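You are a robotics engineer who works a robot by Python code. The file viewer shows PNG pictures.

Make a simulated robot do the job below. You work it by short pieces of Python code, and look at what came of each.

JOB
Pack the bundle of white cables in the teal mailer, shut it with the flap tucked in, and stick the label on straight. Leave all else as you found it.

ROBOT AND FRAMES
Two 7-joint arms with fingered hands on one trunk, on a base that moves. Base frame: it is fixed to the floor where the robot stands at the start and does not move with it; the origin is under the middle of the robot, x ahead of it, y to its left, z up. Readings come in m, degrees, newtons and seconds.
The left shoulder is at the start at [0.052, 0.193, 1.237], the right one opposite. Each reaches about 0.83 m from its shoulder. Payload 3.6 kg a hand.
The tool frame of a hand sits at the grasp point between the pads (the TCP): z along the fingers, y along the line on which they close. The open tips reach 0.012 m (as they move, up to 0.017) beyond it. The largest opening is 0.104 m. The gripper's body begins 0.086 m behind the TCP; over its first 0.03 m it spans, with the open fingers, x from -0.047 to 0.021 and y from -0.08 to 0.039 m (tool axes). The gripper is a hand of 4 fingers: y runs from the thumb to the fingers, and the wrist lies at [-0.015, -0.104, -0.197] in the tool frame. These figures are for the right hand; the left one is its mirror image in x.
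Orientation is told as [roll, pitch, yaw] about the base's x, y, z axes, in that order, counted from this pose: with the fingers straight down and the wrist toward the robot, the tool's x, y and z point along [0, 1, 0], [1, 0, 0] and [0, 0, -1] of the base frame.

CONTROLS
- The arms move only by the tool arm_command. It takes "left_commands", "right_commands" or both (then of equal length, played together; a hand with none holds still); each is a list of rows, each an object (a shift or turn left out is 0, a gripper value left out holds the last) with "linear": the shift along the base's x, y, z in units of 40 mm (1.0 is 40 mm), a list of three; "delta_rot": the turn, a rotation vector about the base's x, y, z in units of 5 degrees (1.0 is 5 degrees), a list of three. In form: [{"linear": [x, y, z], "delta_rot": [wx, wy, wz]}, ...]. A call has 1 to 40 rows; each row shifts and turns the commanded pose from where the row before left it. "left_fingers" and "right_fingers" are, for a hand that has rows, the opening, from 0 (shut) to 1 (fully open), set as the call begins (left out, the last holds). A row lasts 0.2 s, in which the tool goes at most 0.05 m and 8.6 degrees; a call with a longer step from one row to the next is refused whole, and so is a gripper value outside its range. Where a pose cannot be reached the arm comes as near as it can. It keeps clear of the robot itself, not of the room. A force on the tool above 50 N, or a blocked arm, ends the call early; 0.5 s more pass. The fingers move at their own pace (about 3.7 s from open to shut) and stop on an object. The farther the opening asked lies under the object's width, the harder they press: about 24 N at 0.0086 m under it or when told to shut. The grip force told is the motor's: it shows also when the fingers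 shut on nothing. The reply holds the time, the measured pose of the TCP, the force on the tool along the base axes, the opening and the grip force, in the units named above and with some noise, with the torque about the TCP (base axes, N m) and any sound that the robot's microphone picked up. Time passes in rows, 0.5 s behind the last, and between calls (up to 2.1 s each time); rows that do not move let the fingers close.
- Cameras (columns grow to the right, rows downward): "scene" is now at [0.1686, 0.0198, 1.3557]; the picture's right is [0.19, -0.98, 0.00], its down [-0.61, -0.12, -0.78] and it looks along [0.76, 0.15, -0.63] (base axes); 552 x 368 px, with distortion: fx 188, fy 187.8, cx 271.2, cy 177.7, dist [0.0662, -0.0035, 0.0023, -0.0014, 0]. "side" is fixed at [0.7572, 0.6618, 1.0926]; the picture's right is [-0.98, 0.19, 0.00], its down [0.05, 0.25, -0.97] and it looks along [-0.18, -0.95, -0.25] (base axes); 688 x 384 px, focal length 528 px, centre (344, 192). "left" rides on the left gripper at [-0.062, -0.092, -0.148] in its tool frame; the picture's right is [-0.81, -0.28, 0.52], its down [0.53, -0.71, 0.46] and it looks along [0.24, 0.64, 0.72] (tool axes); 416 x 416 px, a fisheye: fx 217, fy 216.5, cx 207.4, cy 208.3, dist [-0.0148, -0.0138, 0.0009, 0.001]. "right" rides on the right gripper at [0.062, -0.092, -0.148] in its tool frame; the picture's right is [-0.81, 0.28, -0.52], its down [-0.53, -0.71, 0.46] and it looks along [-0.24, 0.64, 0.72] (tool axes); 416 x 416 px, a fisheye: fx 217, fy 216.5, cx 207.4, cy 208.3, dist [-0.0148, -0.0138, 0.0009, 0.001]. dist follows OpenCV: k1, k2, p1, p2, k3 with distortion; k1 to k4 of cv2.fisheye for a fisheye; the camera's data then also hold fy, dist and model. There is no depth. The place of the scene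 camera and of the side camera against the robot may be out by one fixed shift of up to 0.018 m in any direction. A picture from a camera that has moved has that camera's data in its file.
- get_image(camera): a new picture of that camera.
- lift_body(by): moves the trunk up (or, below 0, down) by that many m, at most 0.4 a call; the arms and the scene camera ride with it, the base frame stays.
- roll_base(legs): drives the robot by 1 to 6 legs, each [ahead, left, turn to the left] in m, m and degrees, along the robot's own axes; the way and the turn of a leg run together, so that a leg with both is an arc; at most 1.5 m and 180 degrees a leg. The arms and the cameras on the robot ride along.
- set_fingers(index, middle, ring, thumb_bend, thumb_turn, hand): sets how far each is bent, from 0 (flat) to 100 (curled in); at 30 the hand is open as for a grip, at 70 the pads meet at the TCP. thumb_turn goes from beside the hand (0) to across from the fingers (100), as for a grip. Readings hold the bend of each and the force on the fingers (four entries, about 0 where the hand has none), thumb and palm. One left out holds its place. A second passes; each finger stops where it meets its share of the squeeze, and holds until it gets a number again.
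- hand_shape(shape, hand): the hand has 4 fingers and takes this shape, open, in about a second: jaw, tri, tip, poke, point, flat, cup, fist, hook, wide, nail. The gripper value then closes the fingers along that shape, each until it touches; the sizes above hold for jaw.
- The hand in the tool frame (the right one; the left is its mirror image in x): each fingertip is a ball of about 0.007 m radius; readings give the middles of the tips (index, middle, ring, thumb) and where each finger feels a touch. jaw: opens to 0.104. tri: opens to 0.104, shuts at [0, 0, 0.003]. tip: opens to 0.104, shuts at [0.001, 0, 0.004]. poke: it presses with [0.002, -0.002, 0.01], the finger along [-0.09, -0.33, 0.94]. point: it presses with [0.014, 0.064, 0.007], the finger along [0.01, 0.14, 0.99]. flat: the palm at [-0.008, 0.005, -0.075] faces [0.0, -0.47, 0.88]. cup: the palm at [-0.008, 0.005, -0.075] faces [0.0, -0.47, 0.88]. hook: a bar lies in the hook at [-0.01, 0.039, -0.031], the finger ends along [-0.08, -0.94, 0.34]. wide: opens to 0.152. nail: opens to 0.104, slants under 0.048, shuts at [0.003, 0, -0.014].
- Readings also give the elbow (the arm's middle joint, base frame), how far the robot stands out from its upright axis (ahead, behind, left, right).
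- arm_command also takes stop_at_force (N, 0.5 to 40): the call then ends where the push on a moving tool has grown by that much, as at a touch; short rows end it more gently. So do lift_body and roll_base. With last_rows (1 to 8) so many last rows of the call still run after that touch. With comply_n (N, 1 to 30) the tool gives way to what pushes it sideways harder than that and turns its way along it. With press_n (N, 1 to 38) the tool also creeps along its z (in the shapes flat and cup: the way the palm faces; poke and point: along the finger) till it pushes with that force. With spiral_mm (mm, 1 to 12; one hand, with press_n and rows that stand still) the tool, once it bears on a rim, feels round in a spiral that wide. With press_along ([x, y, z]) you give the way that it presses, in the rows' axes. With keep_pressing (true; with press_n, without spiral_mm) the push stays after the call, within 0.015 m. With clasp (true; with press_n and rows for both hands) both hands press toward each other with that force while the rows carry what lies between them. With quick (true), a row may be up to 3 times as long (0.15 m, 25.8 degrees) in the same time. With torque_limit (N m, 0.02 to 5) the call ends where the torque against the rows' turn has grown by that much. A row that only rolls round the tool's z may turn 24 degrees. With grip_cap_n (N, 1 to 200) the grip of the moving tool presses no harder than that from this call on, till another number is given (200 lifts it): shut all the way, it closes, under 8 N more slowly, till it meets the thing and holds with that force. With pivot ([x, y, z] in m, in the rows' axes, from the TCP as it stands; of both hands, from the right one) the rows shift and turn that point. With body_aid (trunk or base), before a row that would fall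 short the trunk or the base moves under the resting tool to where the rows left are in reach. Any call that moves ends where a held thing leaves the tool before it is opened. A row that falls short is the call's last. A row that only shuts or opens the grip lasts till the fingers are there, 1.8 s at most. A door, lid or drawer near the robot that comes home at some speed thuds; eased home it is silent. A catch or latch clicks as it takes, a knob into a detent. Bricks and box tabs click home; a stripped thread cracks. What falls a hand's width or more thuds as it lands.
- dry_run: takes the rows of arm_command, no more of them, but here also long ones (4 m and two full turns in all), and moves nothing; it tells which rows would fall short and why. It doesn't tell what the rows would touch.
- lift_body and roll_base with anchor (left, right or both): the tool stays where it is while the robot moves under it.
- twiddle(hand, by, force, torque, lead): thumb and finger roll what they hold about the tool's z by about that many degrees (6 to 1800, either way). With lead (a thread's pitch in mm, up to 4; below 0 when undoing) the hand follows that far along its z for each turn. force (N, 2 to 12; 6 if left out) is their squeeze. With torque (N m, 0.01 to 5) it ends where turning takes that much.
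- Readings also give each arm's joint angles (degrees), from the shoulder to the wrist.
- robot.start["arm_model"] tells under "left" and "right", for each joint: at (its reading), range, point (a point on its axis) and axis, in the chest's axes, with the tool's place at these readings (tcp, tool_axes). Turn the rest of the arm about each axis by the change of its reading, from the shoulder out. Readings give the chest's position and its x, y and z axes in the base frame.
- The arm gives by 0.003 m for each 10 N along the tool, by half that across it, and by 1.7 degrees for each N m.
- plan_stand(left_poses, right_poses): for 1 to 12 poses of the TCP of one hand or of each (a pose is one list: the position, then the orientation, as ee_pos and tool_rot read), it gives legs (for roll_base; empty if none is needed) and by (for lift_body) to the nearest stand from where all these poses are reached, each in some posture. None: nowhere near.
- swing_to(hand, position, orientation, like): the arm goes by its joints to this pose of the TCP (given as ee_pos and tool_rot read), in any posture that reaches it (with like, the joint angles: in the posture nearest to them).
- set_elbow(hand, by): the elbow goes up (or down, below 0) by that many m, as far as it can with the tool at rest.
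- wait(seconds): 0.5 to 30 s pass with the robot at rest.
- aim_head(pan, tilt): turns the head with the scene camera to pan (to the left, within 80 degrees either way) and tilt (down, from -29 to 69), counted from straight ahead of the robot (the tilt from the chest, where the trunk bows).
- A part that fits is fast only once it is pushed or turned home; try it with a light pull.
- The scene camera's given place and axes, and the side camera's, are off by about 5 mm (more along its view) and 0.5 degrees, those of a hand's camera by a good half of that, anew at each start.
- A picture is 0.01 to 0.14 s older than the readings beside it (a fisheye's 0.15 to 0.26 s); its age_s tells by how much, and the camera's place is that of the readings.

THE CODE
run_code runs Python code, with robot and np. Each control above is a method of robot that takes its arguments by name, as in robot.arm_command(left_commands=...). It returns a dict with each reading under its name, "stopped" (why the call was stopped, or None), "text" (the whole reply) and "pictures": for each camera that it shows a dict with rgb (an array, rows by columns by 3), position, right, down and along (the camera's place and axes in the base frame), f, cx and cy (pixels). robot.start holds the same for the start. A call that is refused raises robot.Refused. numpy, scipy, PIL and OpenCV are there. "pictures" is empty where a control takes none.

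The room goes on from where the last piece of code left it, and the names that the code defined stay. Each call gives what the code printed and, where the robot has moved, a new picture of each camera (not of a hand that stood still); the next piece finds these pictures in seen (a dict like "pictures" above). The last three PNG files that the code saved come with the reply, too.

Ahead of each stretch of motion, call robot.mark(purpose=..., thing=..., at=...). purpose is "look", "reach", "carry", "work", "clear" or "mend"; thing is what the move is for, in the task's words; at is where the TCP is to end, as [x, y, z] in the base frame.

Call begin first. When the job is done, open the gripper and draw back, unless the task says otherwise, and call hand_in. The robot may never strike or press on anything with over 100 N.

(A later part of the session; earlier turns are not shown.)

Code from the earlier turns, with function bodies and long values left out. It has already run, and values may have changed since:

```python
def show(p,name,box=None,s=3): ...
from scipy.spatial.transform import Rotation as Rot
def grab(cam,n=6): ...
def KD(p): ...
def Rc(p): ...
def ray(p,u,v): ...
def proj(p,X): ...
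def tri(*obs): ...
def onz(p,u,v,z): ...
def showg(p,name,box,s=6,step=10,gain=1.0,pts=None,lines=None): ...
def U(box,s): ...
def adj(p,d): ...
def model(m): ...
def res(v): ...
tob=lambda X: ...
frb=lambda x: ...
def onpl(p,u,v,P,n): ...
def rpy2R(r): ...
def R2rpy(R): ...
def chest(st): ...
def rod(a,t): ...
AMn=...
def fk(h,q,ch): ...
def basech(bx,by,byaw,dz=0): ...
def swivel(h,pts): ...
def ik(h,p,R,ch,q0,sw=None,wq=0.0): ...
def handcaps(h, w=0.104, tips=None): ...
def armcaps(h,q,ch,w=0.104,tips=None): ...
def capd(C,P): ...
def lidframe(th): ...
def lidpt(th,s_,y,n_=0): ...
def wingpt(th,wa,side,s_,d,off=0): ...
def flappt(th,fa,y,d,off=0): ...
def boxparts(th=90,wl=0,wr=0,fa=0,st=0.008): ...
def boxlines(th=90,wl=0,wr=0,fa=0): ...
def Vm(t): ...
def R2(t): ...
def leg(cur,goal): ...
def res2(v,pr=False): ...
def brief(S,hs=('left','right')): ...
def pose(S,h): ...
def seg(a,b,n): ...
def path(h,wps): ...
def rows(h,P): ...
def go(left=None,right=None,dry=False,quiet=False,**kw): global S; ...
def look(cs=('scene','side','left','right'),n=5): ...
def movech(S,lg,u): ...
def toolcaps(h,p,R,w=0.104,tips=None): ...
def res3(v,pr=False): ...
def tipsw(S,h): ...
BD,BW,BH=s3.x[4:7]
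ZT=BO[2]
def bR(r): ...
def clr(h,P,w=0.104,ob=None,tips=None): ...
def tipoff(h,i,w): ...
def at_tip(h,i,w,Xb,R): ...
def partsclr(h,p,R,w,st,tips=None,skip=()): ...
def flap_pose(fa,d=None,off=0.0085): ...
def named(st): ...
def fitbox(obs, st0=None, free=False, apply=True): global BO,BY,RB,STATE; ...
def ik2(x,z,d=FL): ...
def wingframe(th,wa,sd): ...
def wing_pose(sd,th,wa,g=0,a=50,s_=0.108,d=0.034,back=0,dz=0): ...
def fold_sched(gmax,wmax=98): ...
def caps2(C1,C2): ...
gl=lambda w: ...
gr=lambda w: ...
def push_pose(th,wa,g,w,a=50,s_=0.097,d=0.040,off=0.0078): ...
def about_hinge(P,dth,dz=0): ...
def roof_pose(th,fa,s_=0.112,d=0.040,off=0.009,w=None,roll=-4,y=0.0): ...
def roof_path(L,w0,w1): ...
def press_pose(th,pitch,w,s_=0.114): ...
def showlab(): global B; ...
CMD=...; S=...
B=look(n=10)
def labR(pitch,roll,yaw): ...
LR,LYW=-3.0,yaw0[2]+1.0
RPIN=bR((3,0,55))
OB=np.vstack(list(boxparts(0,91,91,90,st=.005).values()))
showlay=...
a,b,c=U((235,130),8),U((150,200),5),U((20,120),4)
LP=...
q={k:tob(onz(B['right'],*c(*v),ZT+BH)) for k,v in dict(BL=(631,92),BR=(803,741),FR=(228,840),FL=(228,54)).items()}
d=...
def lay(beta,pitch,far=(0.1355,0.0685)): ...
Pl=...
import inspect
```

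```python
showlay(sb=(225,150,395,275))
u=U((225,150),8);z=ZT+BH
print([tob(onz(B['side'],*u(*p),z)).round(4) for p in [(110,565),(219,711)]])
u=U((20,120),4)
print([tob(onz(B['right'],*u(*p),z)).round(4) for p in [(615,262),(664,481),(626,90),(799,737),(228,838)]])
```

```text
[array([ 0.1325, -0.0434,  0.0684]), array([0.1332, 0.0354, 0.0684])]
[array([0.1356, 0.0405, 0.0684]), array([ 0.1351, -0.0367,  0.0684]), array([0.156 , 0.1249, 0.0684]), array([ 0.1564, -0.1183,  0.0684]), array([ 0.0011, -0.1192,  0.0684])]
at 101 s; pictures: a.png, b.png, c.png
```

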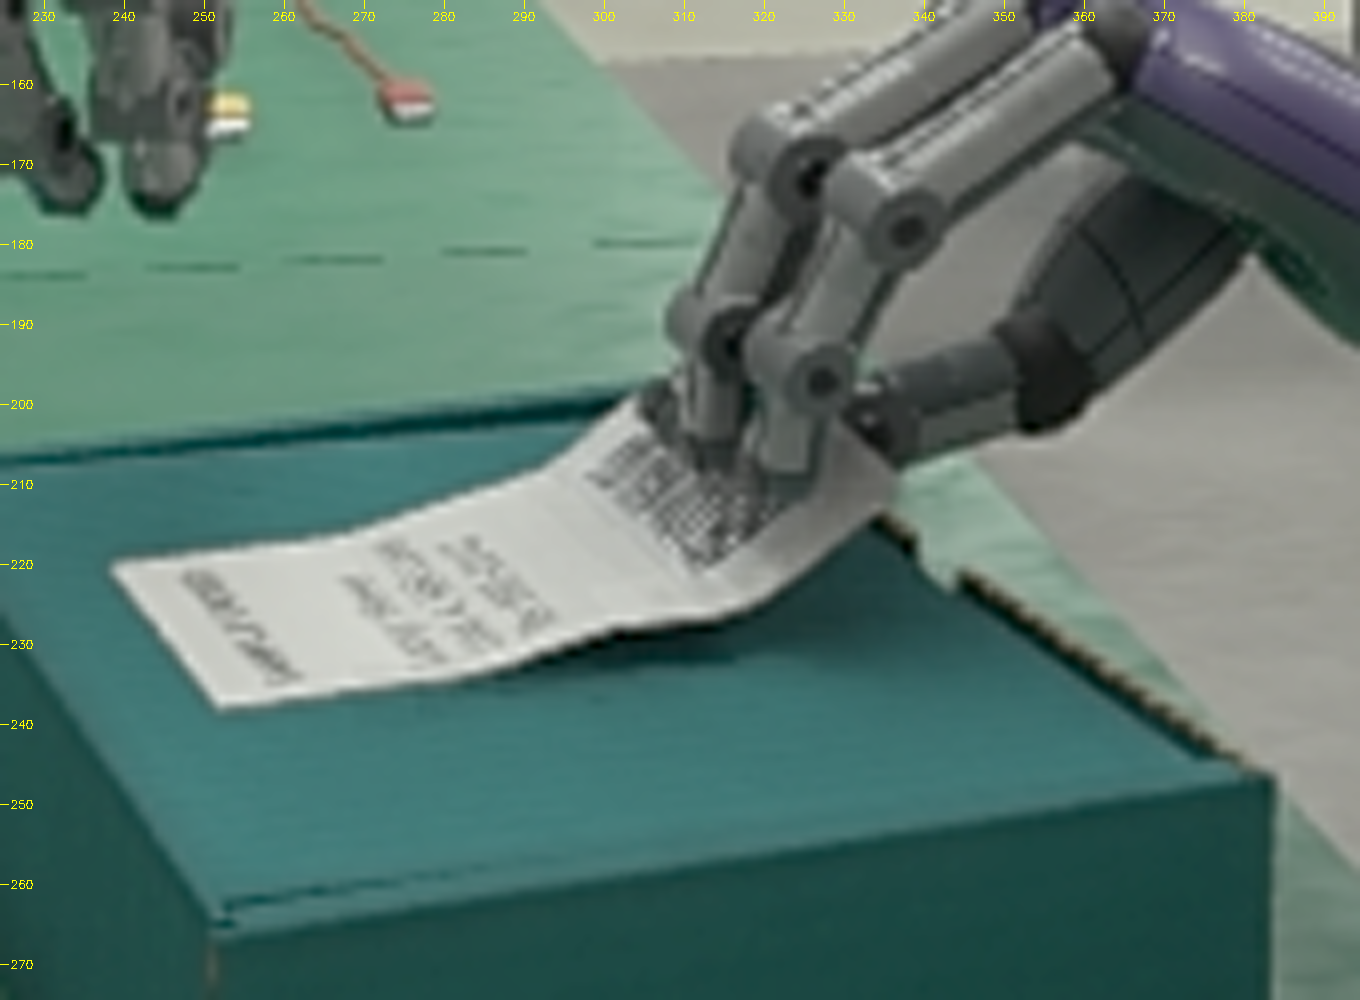

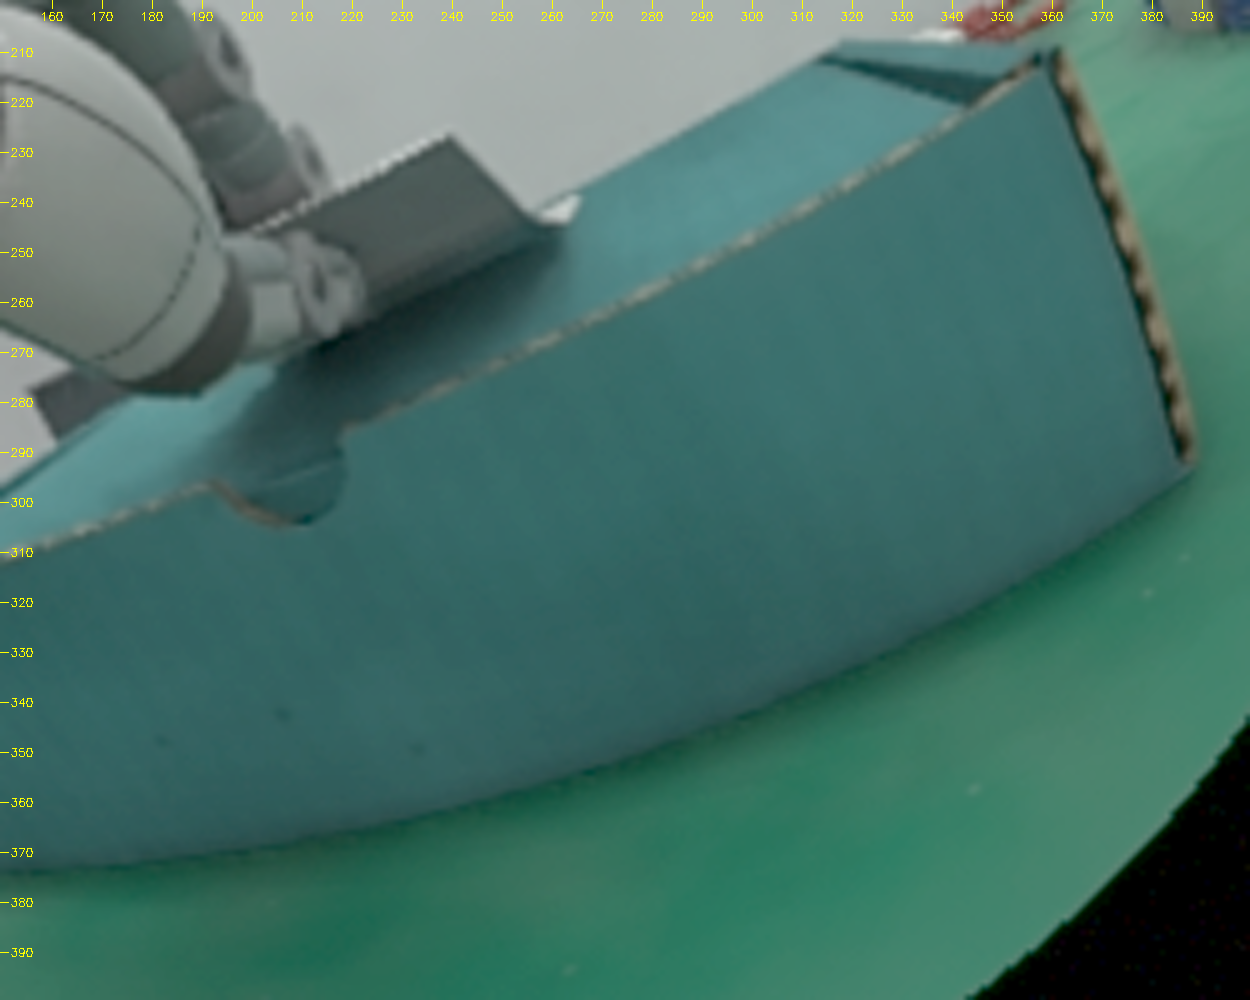

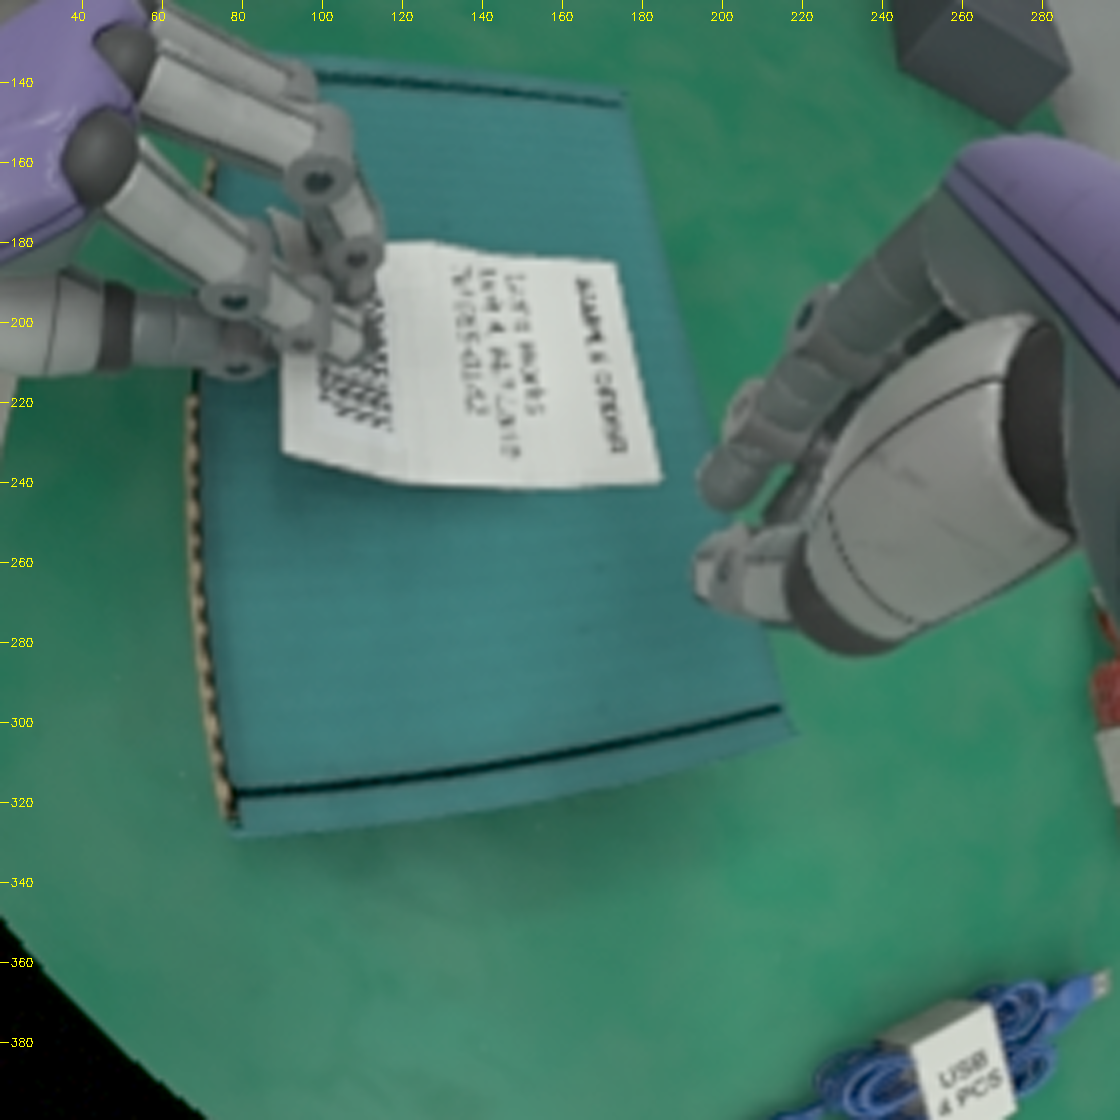

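```python
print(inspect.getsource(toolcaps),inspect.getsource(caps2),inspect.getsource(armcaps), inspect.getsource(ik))
PR=path('right',[(frb((0.118,-0.03,0.118)),RPIN,2),(frb((0.119,-0.004,0.098)),RPIN,2),(frb((0.119,0.0,0.088)),RPIN,1)])
pl,Rl=pose(S,'left')
CL=toolcaps('left',pl,Rl,0.0)
for p,R in PR+[(frb((0.119,0,0.076)),RPIN)]:
    print(tob(p).round(3),caps2(toolcaps('right',p,R,0.004),CL))
print([tob(frb((0.119,0,0.078))+RPIN@np.array(t)).round(4) for t in S['right_fingertips']])
go(right=PR,dry=True)
```

```text
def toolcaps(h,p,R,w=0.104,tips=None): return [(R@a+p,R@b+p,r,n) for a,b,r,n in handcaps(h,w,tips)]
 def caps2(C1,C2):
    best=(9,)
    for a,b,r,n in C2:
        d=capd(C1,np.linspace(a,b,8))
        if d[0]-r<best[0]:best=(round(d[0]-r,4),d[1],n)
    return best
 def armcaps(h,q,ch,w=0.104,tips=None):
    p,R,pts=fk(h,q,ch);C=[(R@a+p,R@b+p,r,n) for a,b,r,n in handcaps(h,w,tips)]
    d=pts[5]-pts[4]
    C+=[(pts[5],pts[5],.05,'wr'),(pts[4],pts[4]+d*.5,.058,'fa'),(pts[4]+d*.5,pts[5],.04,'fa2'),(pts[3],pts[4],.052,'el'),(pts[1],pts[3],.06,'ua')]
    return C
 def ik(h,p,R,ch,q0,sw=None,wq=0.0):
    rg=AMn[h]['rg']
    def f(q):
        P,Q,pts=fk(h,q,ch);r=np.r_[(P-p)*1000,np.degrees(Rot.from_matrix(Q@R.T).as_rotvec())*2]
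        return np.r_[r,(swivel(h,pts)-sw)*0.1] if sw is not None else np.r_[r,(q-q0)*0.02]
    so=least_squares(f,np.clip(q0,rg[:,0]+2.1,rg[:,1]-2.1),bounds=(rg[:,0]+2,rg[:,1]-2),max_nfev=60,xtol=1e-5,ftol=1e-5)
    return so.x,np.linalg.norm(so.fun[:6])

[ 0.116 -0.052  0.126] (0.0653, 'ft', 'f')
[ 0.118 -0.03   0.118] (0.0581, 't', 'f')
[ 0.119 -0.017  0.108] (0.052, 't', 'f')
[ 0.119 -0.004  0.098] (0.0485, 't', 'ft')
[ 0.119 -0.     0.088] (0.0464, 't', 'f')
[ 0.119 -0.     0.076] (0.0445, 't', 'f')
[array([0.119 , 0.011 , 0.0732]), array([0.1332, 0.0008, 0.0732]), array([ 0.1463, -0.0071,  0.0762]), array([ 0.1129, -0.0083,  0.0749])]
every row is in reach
at 101 s; pictures: scene, side
```

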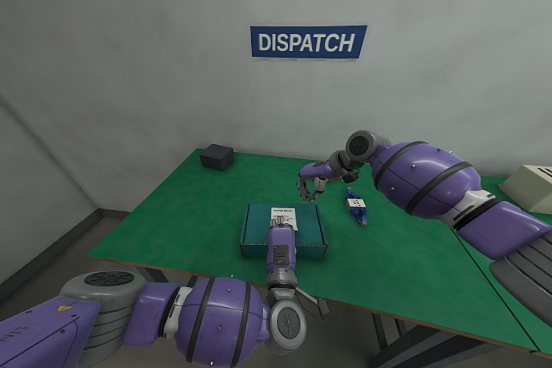

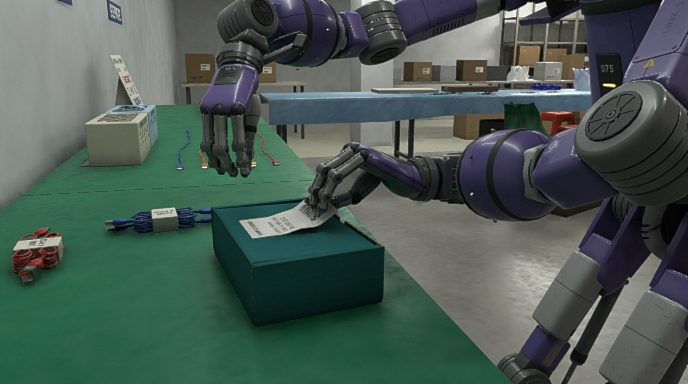

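```python
robot.mark(purpose='work',thing='label',at=frb((0.114,0,0.078)).round(3).tolist())
PR=path('right',[(frb((0.114,-0.03,0.118)),RPIN,2),(frb((0.114,-0.004,0.098)),RPIN,2),(frb((0.114,0.0,0.087)),RPIN,1)])
go(right=PR)
go(right=path('right',[(frb((0.114,0,0.072)),None,5)]),stop_at_force=5)
print(tob(pose(S,'right')[0]).round(4),[tob(t).round(4) for t in tipsw(S,'right')])
showlay(sb=(225,150,395,275),rb=(0,130,280,410))
```

```text
t 102.5 stopped None base [0.1626, -0.0827, 3.4]
right p [0.7452, 0.0047, 0.8868] r [3.4, 0.1, 67.7] F [-0.4, 0.9, -0.3] w 0.0041 g 0.1 ff [0.0, 0.0, 0.0, 0.1, 0.0, 0.0] q [84.8, 10.1, -68.1, 56.4, 78.6, -56.2, -28.1] sw 63
  > left_touch: [[-0.0065, -0.0015, 0.0045], [0.0106, -0.0009, 0.0016], -, [-0.0008, -0.0026, 0.0029]]
  > right joints allow a turn about the tool's z of: [120.0, -20.0]
  > stops so far: 1
t 103.9 stopped stopped in row 5 (right hand): the force on the tool changed by as much as was asked; the commanded pose now lies on the row's line, as far along as the tool got base [0.1626, -0.0827, 3.4]
right p [0.7443, 0.0044, 0.8824] r [3.3, 0.0, 67.7] F [-0.1, 0.8, 3.1] w 0.0039 g 0.1 ff [0.0, 2.6, 0.1, 0.1, 0.0, 0.0] q [84.3, 9.9, -67.9, 55.9, 78.4, -55.8, -28.6] sw 63
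  > left_touch: [[-0.0062, -0.0021, 0.0046], [0.0114, -0.0007, 0.0021], -, [-0.001, -0.0022, 0.0035]]
  > right_touch: [-, [-0.0152, 0.0057, 0.0118], -, -]
  > right joints allow a turn about the tool's z of: [120.0, -20.0]
  > stops so far: 1
  > stopped in row 5 (right hand): the force on the tool changed by as much as was asked; the commanded pose now lies on the row's line, as far along as the tool got
[0.1165 0.0022 0.081 ] [array([0.1164, 0.0133, 0.0762]), array([0.1299, 0.0024, 0.0765]), array([ 0.1438, -0.0049,  0.079 ]), array([ 0.1104, -0.0061,  0.0779])]
at 104 s; pictures: scene, right, side, a.png, b.png, c.png
```

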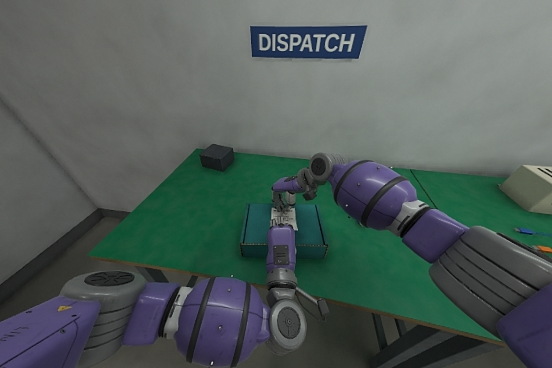

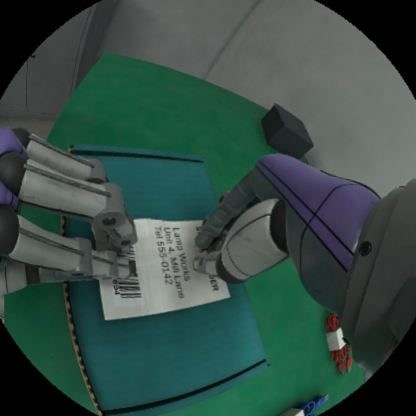

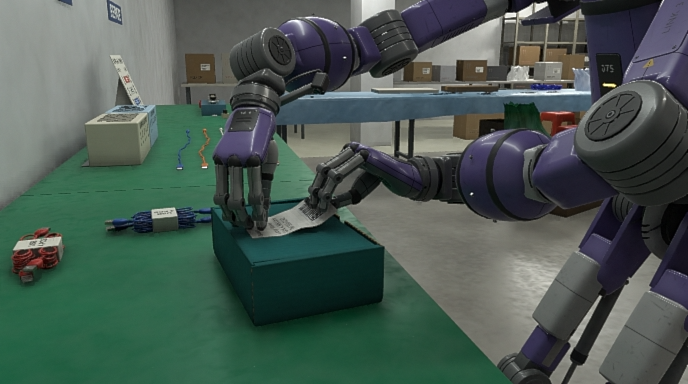

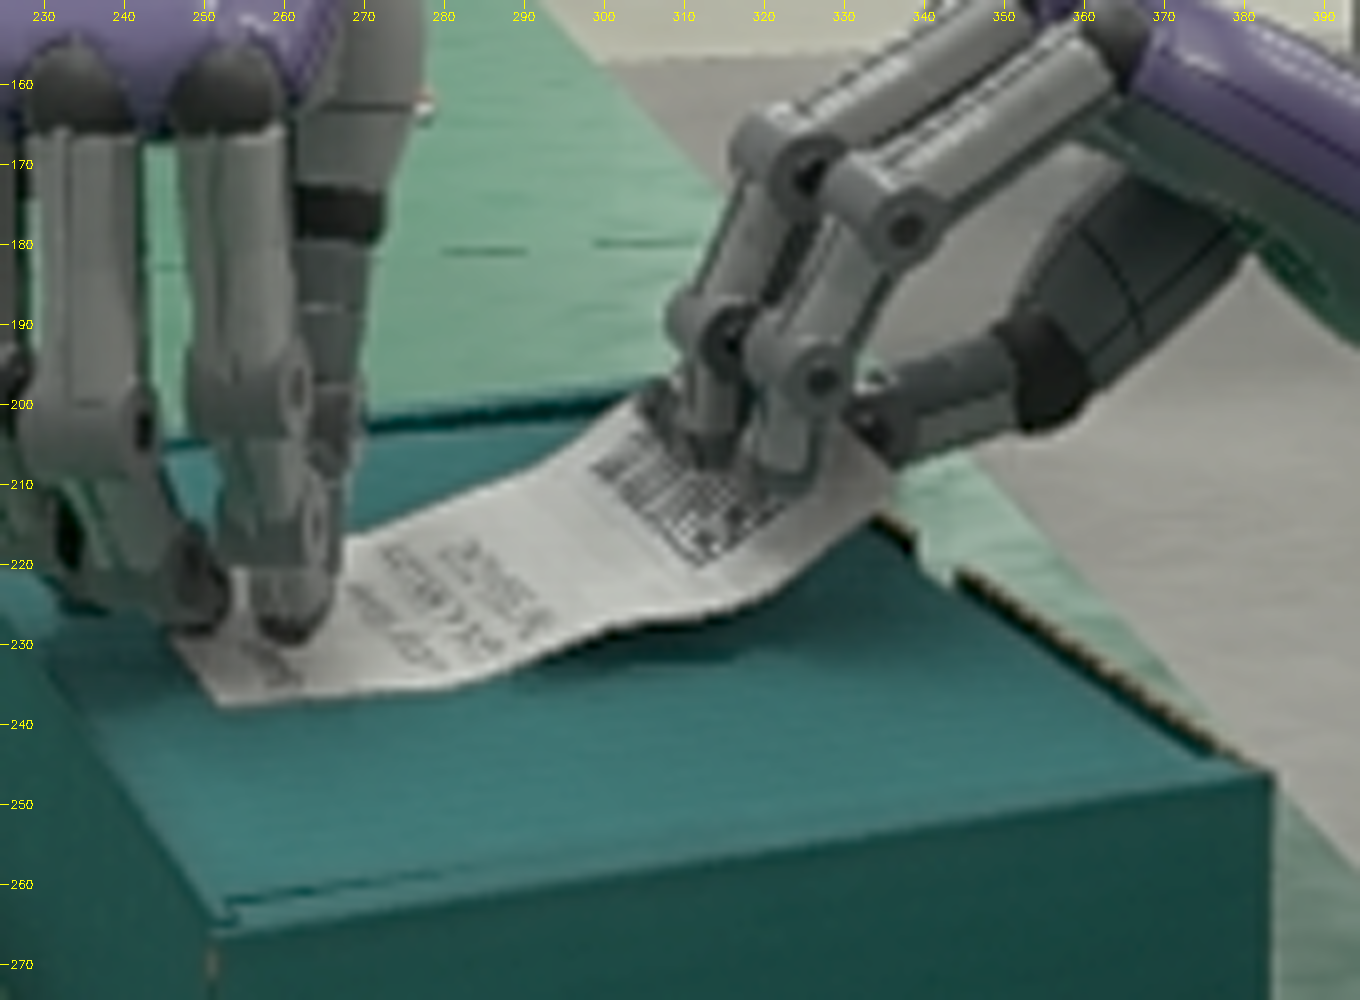

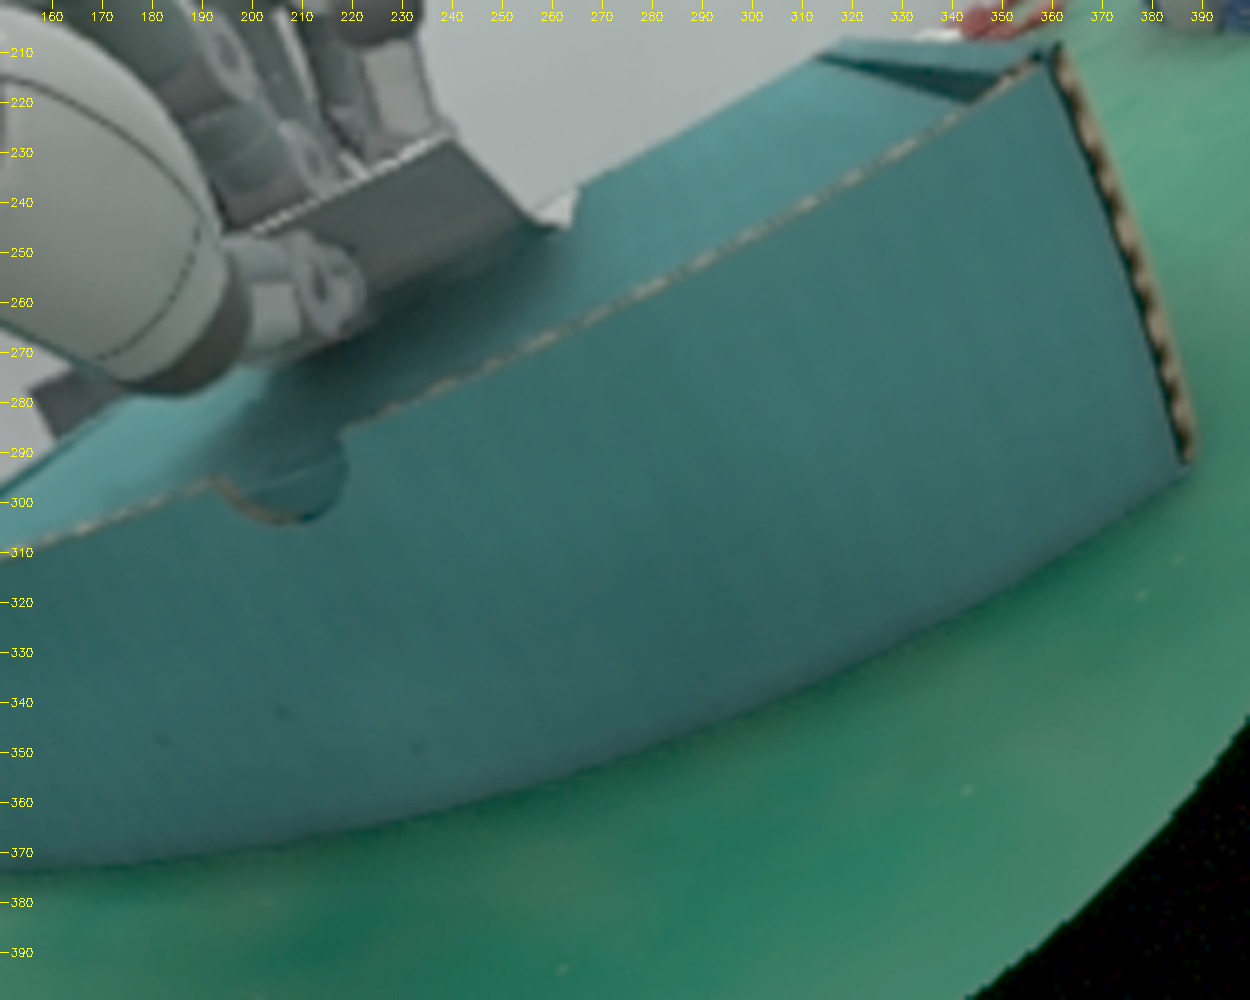

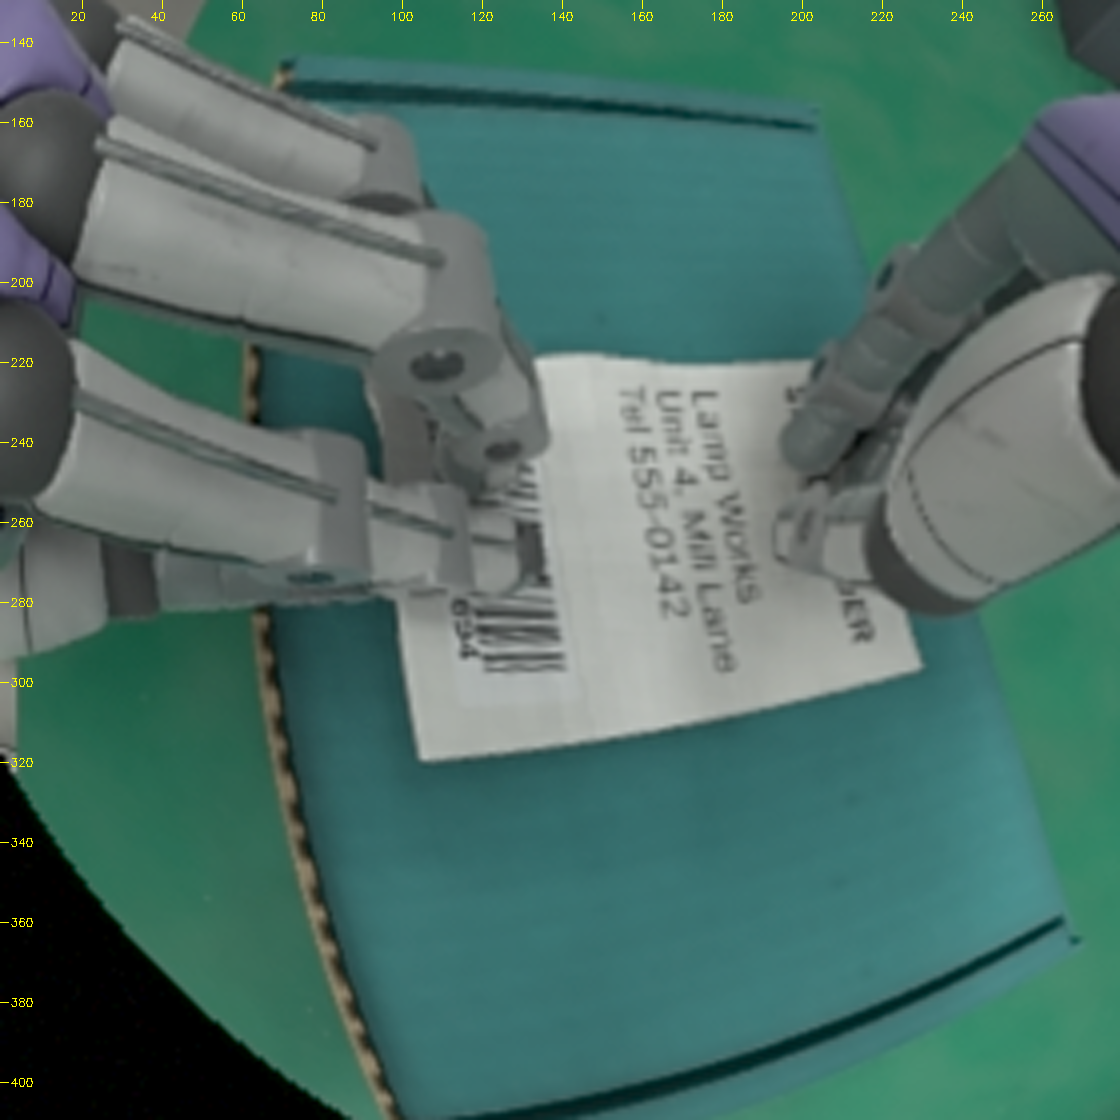

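```python
ch=chest(S);qL=np.array(S['left_joint angles']);qR=np.array(S['right_joint angles'])
rub=[(0.1165,0.002),(0.07,0.0),(0.030,0.0),(0.030,0.022),(0.07,0.022),(0.116,0.022),(0.116,-0.026),(0.030,-0.026)]
RC=[]
for x,y in rub:
    q,e=ik('right',frb((x,y,0.079)),RPIN,ch,qR);print((x,y),q.round(0),round(e,2));RC.append(armcaps('right',q,ch,0.004))
print(AMn['left']['rg'].T, AMn['right']['rg'].T)
for rpy,w,X in [((-20,-35,0),0.02,(0.06,0.094,0.085)),((-25,-30,-10),0.02,(0.06,0.094,0.085)),((-20,0,0),0.06,(0.07,0.09,0.08)),((-25,0,-10),0.06,(0.07,0.09,0.08)),((-20,0,-20),0.05,(0.07,0.09,0.08)),((-30,0,0),0.05,(0.07,0.09,0.08)),((-30,-15,0),0.02,(0.07,0.09,0.082)),((-15,0,-40),0.02,(0.07,0.09,0.08))]:
    q,e=ik('left',frb(X),bR(rpy),ch,qL);C=armcaps('left',q,ch,w)
    print(rpy,w,q.round(0),round(e,2),min(caps2(C,c) for c in RC),[tob(frb(X)+bR(rpy)@tipoff('left',i,w)).round(3).tolist() for i in range(4)], 'wrist',tob(frb(X)+bR(rpy)@np.array([.015,-.104,-.197])).round(3))
```

```text
(0.1165, 0.002) [ 84.  10. -68.  56.  78. -55. -29.] 0.0
(0.07, 0.0) [ 80.  18. -70.  74.  72. -56. -17.] 0.01
(0.03, 0.0) [ 77.  24. -70.  87.  67. -57.  -9.] 0.02
(0.03, 0.022) [ 77.  21. -70.  86.  65. -57.  -7.] 0.02
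(0.07, 0.022) [ 81.  16. -70.  73.  70. -55. -15.] 0.01
(0.116, 0.022) [ 84.   8. -69.  55.  77. -55. -27.] 0.0
(0.116, -0.026) [ 84.  13. -67.  57.  80. -56. -31.] 0.0
(0.03, -0.026) [ 77.  27. -69.  88.  70. -56. -12.] 0.02
[[ -66.  -23. -147.    2. -164. -115. -172.]
 [ 170.  147.  147.  144.  164.  115.  172.]] [[ -66.  -23. -147.    2. -164. -115. -172.]
 [ 170.  147.  147.  144.  164.  115.  172.]]
(-20, -35, 0) 0.02 [ 67.  53. -91. 115. -34. -59. 121.] 0.02 (0.0196, 'f', 'f') [[0.075, 0.087, 0.094], [0.078, 0.103, 0.089], [0.08, 0.12, 0.087], [0.047, 0.093, 0.073]] wrist [-0.128  0.175  0.173]
(-25, -30, -10) 0.02 [ 71.  59. -91. 111. -35. -36. 128.] 0.02 (0.0166, 'f', 'f') [[0.073, 0.084, 0.093], [0.08, 0.099, 0.086], [0.086, 0.115, 0.084], [0.046, 0.095, 0.074]] wrist [-0.097  0.22   0.182]
(-20, 0, 0) 0.06 [ 76.  51. -78. 108.  31. -53.  86.] 0.05 (0.0217, 'f', 'f') [[0.107, 0.083, 0.079], [0.107, 0.099, 0.072], [0.108, 0.116, 0.07], [0.033, 0.089, 0.078]] wrist [-0.034  0.171  0.26 ]
(-25, 0, -10) 0.06 [ 84.  55. -89. 104.  43. -35.  76.] 0.08 (0.0151, 'f', 'f') [[0.105, 0.076, 0.08], [0.108, 0.092, 0.072], [0.112, 0.108, 0.068], [0.033, 0.095, 0.078]] wrist [-0.016  0.203  0.252]
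(-20, 0, -20) 0.05 [ 78.  53. -78. 101.  54. -39.  51.] 0.09 (0.0067, 'f', 'f') [[0.098, 0.072, 0.079], [0.103, 0.087, 0.072], [0.11, 0.103, 0.07], [0.039, 0.1, 0.078]] wrist [0.    0.202 0.26 ]
(-30, 0, 0) 0.05 [ 82.  56. -88. 107.  30. -37.  97.] 0.06 (0.0255, 'f', 'f') [[0.102, 0.083, 0.08], [0.102, 0.098, 0.071], [0.103, 0.114, 0.066], [0.037, 0.089, 0.078]] wrist [-0.034  0.201  0.243]
(-30, -15, 0) 0.02 [ 76.  57. -90. 111.  -5. -39. 117.] 0.03 (0.0202, 'ft', 'f') [[0.086, 0.083, 0.087], [0.089, 0.098, 0.078], [0.091, 0.114, 0.073], [0.054, 0.089, 0.075]] wrist [-0.073  0.201  0.213]
(-15, 0, -40) 0.02 [ 61.  43. -47.  93.  67. -56.   7.] 0.08 (0.0013, 'f', 'f') [[0.078, 0.074, 0.078], [0.089, 0.086, 0.073], [0.101, 0.099, 0.073], [0.056, 0.101, 0.078]] wrist [0.032 0.207 0.266]
at 104 s; pictures: none, as the robot has not moved
```

```python
p0,R0=CMD['left'];print(tob(p0))
ty,tz=R0[:,1],R0[:,2]
P=path('left',[(p0,None,2),(p0-0.006*tz+0.002*ty,None,1),(p0-0.022*tz+0.004*ty,None,2),(p0-0.042*tz+0.006*ty,None,2)])
print([tob(p).round(3).tolist() for p,R in P]);print(clr('left',P,0.02))
robot.mark(purpose='clear',thing='label',at=P[-1][0].round(3).tolist())
go(left=P,left_fingers=0.2)
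showlay(sb=(225,150,395,275),rb=(0,130,280,410))
```

```text
[ 0.038  -0.003   0.0932]
[[0.038, -0.003, 0.093], [0.038, -0.003, 0.093], [0.034, -0.003, 0.098], [0.028, -0.003, 0.103], [0.021, -0.002, 0.108], [0.013, -0.002, 0.114], [0.006, -0.002, 0.12]]
[(-0.0005, 'tt'), (-0.0005, 'tt'), (0.0045, 'tt'), (0.0095, 'tt'), (0.0146, 'tt'), (0.0207, 'tt'), (0.0273, 'tt')]
t 106.9 stopped None base [0.1626, -0.0827, 3.4]
left p [0.6373, -0.0217, 0.9218] r [-6.5, -57.7, 19.5] F [-0.1, 0.1, -0.3] w 0.0203 g 0.1 ff [0.1, 0.0, 0.1, 0.1, 0.1, 0.0] q [59.0, 23.8, -93.5, 106.6, -57.0, -99.9, 100.5] sw 61
  > right_touch: [-, [-0.0104, 0.0074, 0.0121], -, -]
  > left joints allow a turn about the tool's z of: [230.0, -130.0]
  > stops so far: 1
at 107 s; pictures: scene, left, side, a.png, b.png, c.png
```

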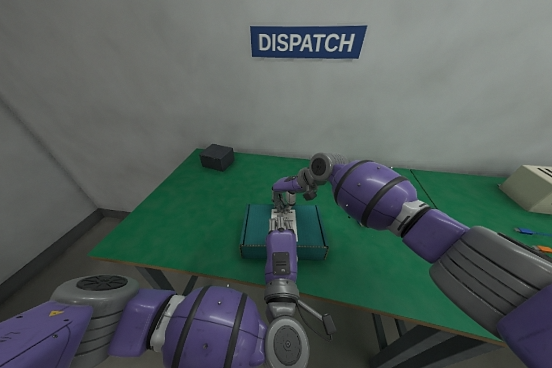

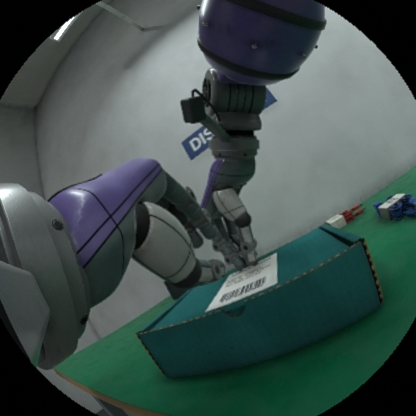

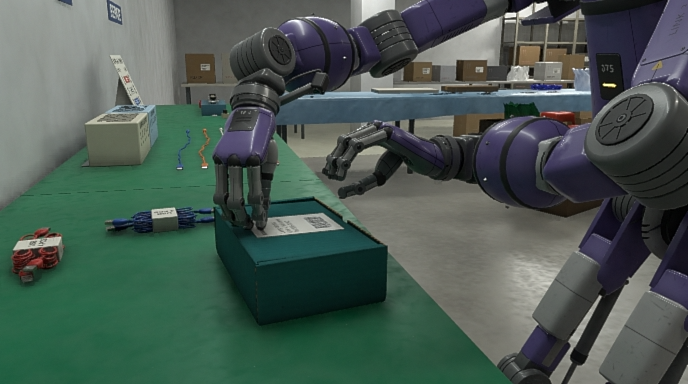

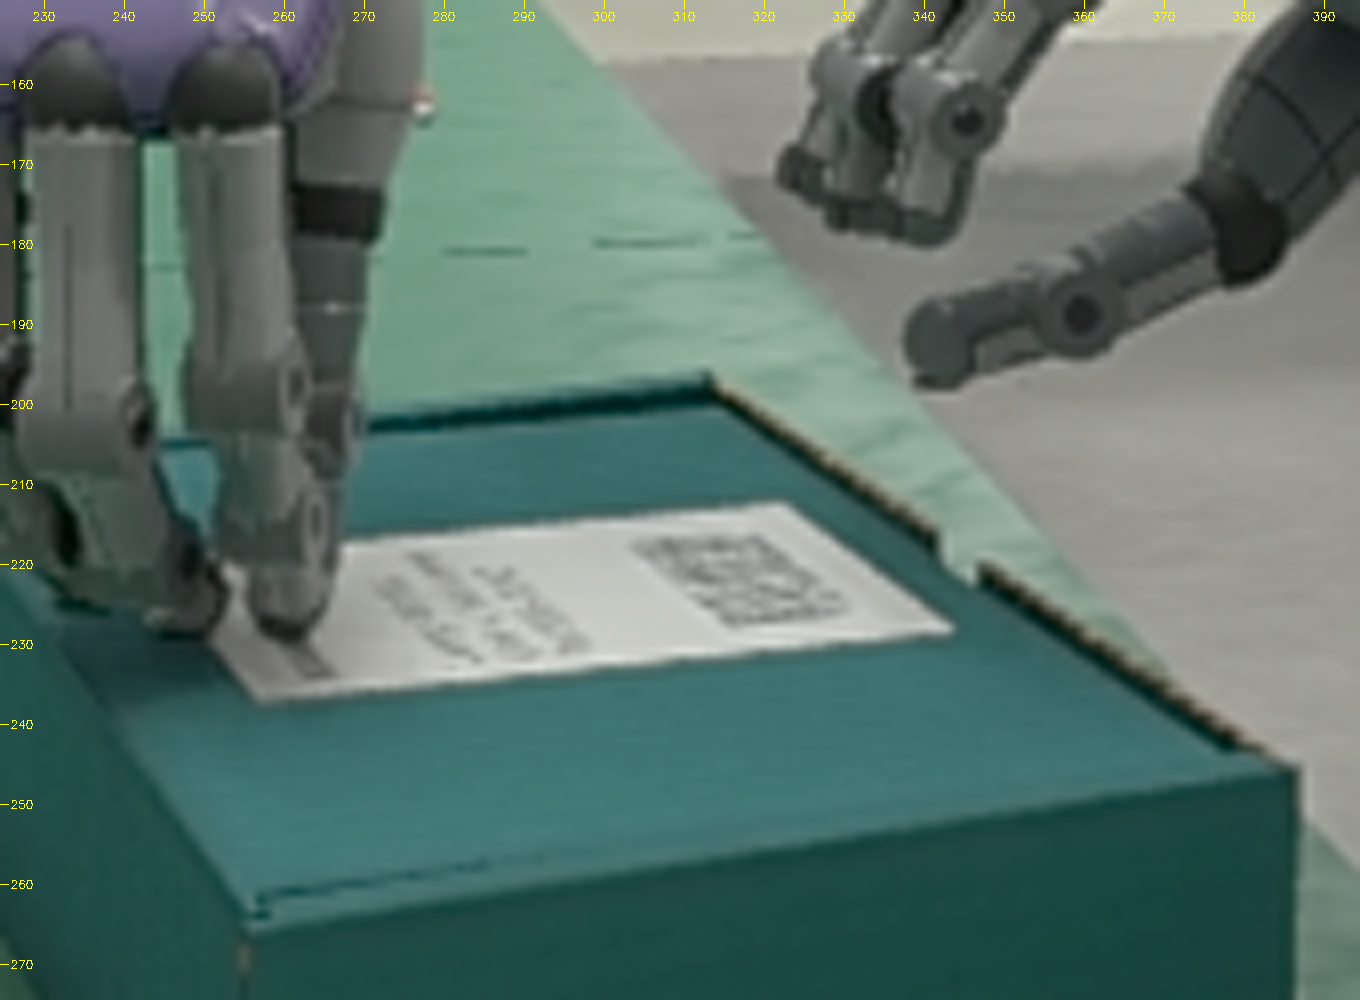

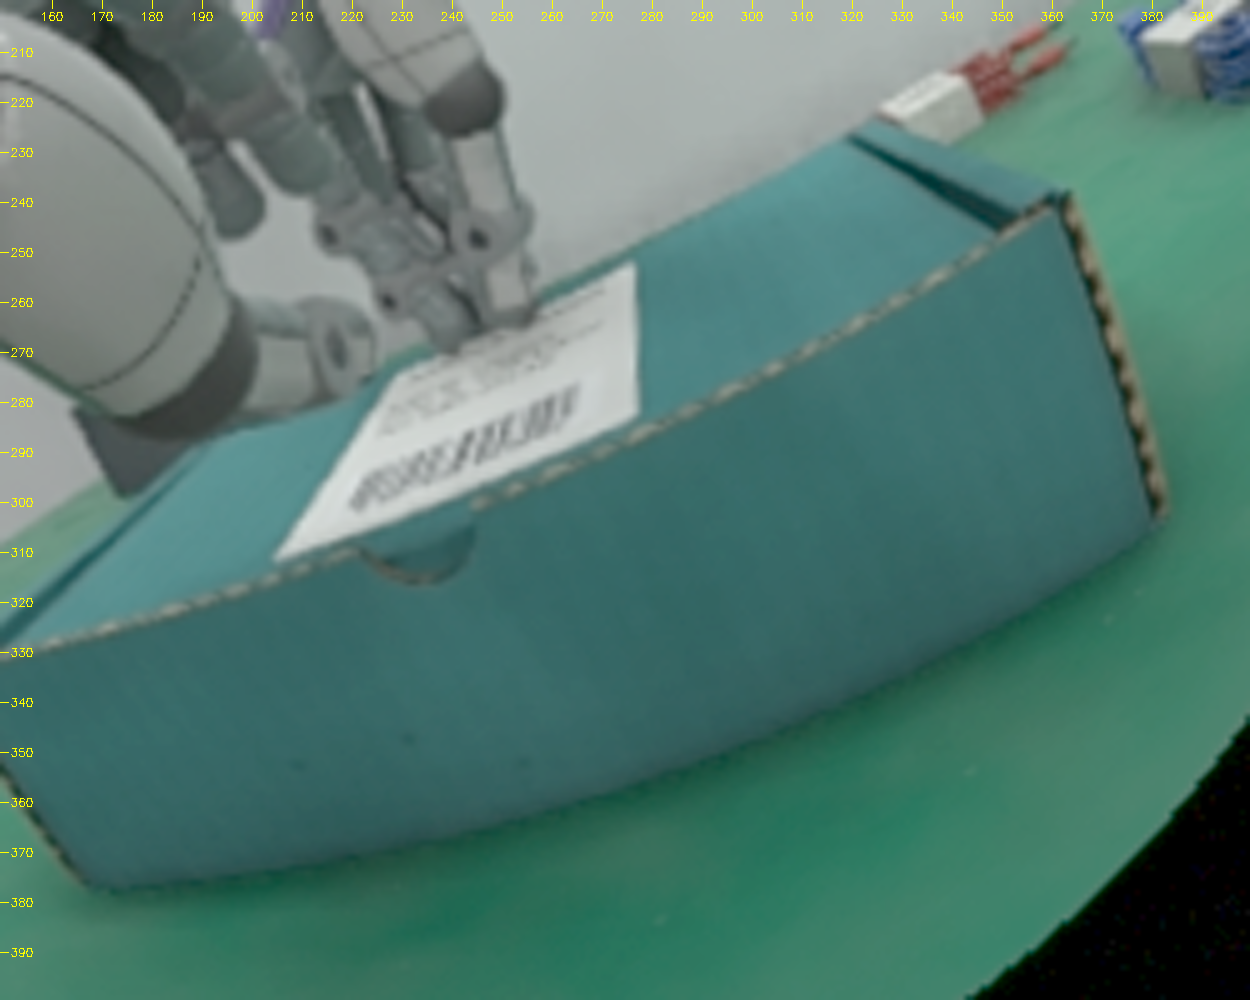

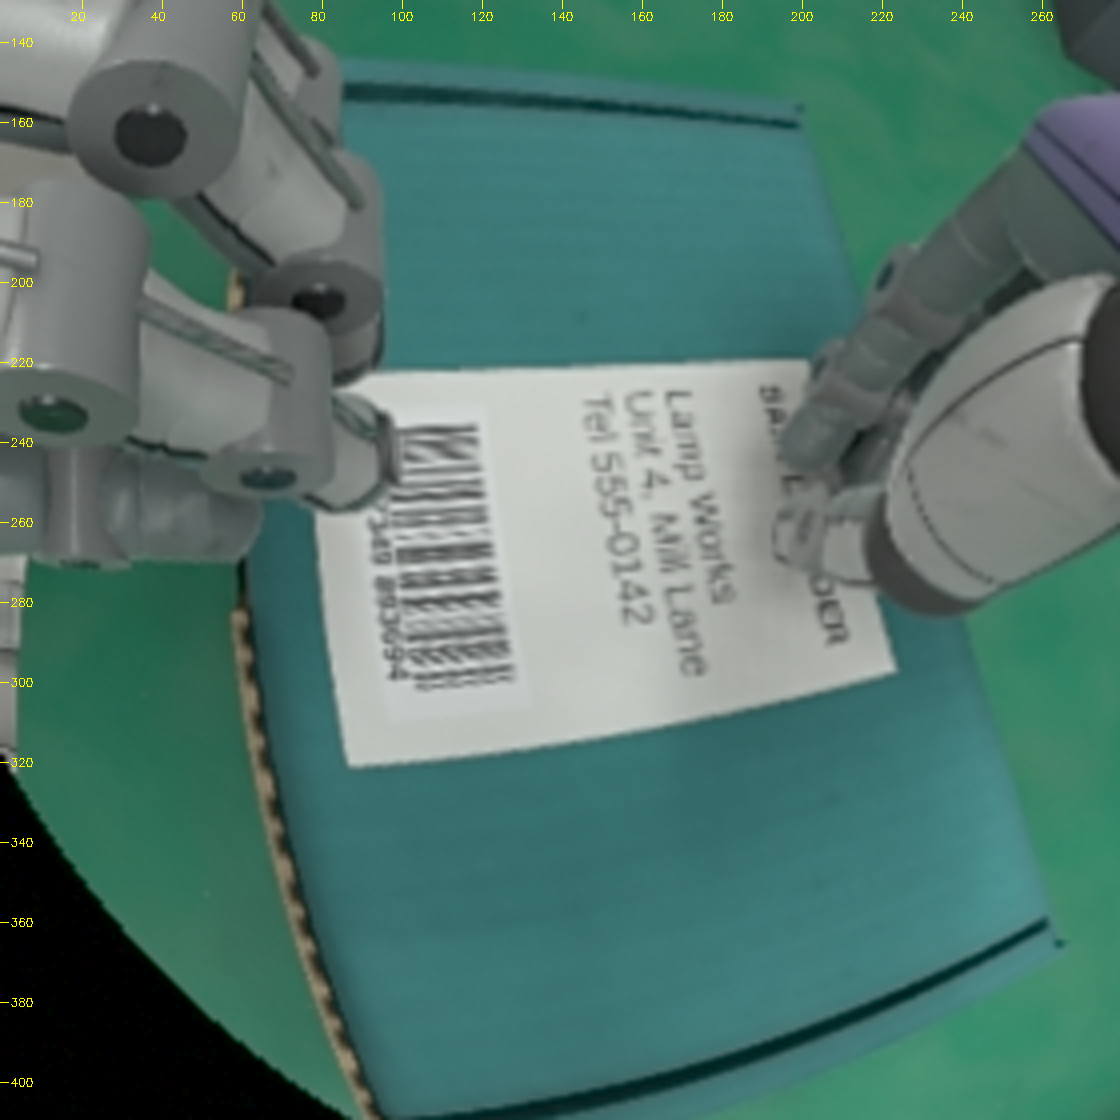

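```python
brief(S)
u=U((0,130),4);z=ZT+BH
print('right: FR, NR',tob(onz(B['right'],*u(897,672),z)),tob(onz(B['right'],*u(347,768),z-.003)),'left edge',tob(onz(B['right'],*u(805,360),z)),tob(onz(B['right'],*u(385,373),z-.0025)))
print('box BL BR',tob(onz(B['right'],*u(803,103),z)),tob(onz(B['right'],*u(1064,946),z)))
u=U((225,150),8)
print('side FL NL NR',tob(onz(B['side'],*u(258,702),z)),tob(onz(B['side'],*u(957,632),z-.003)),tob(onz(B['side'],*u(783,502),z-.003)))
print('box BL FL FR',[tob(onz(B['side'],*u(*p),z)) for p in [(245,936),(1298,768),(712,373)]])
u=U((150,200),5)
print('left FR NR NL',tob(onz(B['left'],*u(636,262),z)),tob(onz(B['left'],*u(639,415),z-.003)),tob(onz(B['left'],*u(273,562),z-.003)))
```

```text
t 106.9 stopped None base [0.1626, -0.0827, 3.4]
left p [0.6373, -0.0217, 0.9218] r [-6.5, -57.7, 19.5] F [-0.1, 0.1, -0.3] w 0.0203 g 0.1 ff [0.1, 0.0, 0.1, 0.1, 0.1, 0.0] q [59.0, 23.8, -93.5, 106.6, -57.0, -99.9, 100.5] sw 61
right p [0.7447, 0.004, 0.8825] r [3.1, 0.0, 67.7] F [-0.4, 0.2, 3.8] w 0.0038 g 0.0 ff [0.0, 3.1, 0.0, 0.0, 0.0, 0.0] q [84.3, 10.0, -67.9, 56.0, 78.3, -55.8, -28.5] sw 63
  > right_touch: [-, [-0.0104, 0.0074, 0.0121], -, -]
  > left joints allow a turn about the tool's z of: [230.0, -130.0]
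  > stops so far: 1
right: FR, NR [ 0.1302 -0.0395  0.0684] [ 0.0141 -0.0392  0.0654] left edge [0.1293 0.0379 0.0684] [0.0309 0.038  0.0659]
box BL BR [0.1532 0.1243 0.0684] [ 0.1535 -0.1201  0.0684]
side FL NL NR [0.1268 0.0338 0.0684] [0.0123 0.0367 0.0654] [ 0.012  -0.0426  0.0654]
box BL FL FR [array([0.1511, 0.123 , 0.0684]), array([-0.0051,  0.1215,  0.0684]), array([-0.0031, -0.1207,  0.0684])]
left FR NR NL [ 0.1293 -0.0392  0.0684] [ 0.0115 -0.039   0.0654] [0.0112 0.0369 0.0654]
at 107 s; pictures: none, as the robot has not moved
```

```python
RH=bR((-20,-30,0))
def mixR(Ra,Rb,t): return Rot.from_rotvec(Rot.from_matrix(Rb@Ra.T).as_rotvec()*t).as_matrix()@Ra
R0=CMD['left'][1]
PL=path('left',[(frb((0.012,0.045,0.124)),mixR(R0,RH,0.35),2),(frb((0.042,0.087,0.116)),mixR(R0,RH,0.75),2),(frb((0.064,0.097,0.104)),RH,2),(frb((0.066,0.097,0.096)),RH,1)])
CRr=armcaps('right',np.array(S['right_joint angles']),chest(S),0.004);q=np.array(S['left_joint angles'])
for p,R in PL+[(frb((0.066,0.097,0.084)),RH)]:
    q,e=ik('left',p,R,chest(S),q);C=armcaps('left',q,chest(S),0.02);print(tob(p).round(3),q.round(0),caps2(C,CRr),clr('left',[(p,R)],0.02))
RRUB=bR((0,0,55))
for x,y in [(0.055,0),(0.108,0),(0.108,0.02),(0.07,0.02),(0.045,0.02),(0.024,0.02),(0.024,-0.028)]:
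    qq,e=ik('right',frb((x,y,0.078)),RPIN,chest(S),np.array(S['right_joint angles']));print(x,y,caps2(C,armcaps('right',qq,chest(S),0.004)))
r=go(left=PL,dry=True)
```

```text
[0.009 0.021 0.122] [  58.   26.  -94.  105.  -62. -101.  108.] (0.0614, 'f', 'cam') [(0.0282, 'tt')]
[0.012 0.045 0.124] [  57.   28.  -95.  103.  -67. -103.  115.] (0.0823, 'f', 'cam') [(0.0298, 'tt')]
[0.027 0.066 0.12 ] [  56.   29.  -94.   97.  -70. -104.  124.] (0.0843, 'ft', 'p') [(0.0247, 't')]
[0.042 0.087 0.116] [  56.   28.  -93.   90.  -72. -106.  134.] (0.0827, 'ft', 'f') [(0.0194, 't')]
[0.053 0.092 0.11 ] [  55.   26.  -92.   83.  -73. -107.  141.] (0.0774, 'tt', 'f') [(0.0119, 't')]
[0.064 0.097 0.104] [  55.   23.  -91.   75.  -74. -108.  148.] (0.0714, 'tt', 'f') [(0.0027, 't')]
[0.066 0.097 0.096] [  55.   22.  -91.   72.  -73. -107.  150.] (0.0708, 'tt', 'f') [(-0.0054, 't')]
[0.066 0.097 0.084] [  54.   20.  -91.   68.  -73. -107.  152.] (0.0733, 'tt', 'f') [(-0.0122, 't')]
0.055 0 (0.0496, 't', 'f')
0.108 0 (0.0674, 'tt', 'f')
0.108 0.02 (0.0532, 'tt', 'f')
0.07 0.02 (0.0337, 'tt', 'f')
0.045 0.02 (0.0298, 't', 'f')
0.024 0.02 (0.0286, 't', 'f')
0.024 -0.028 (0.0724, 't', 'f')
every row is in reach
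at 107 s; pictures: scene, side
```

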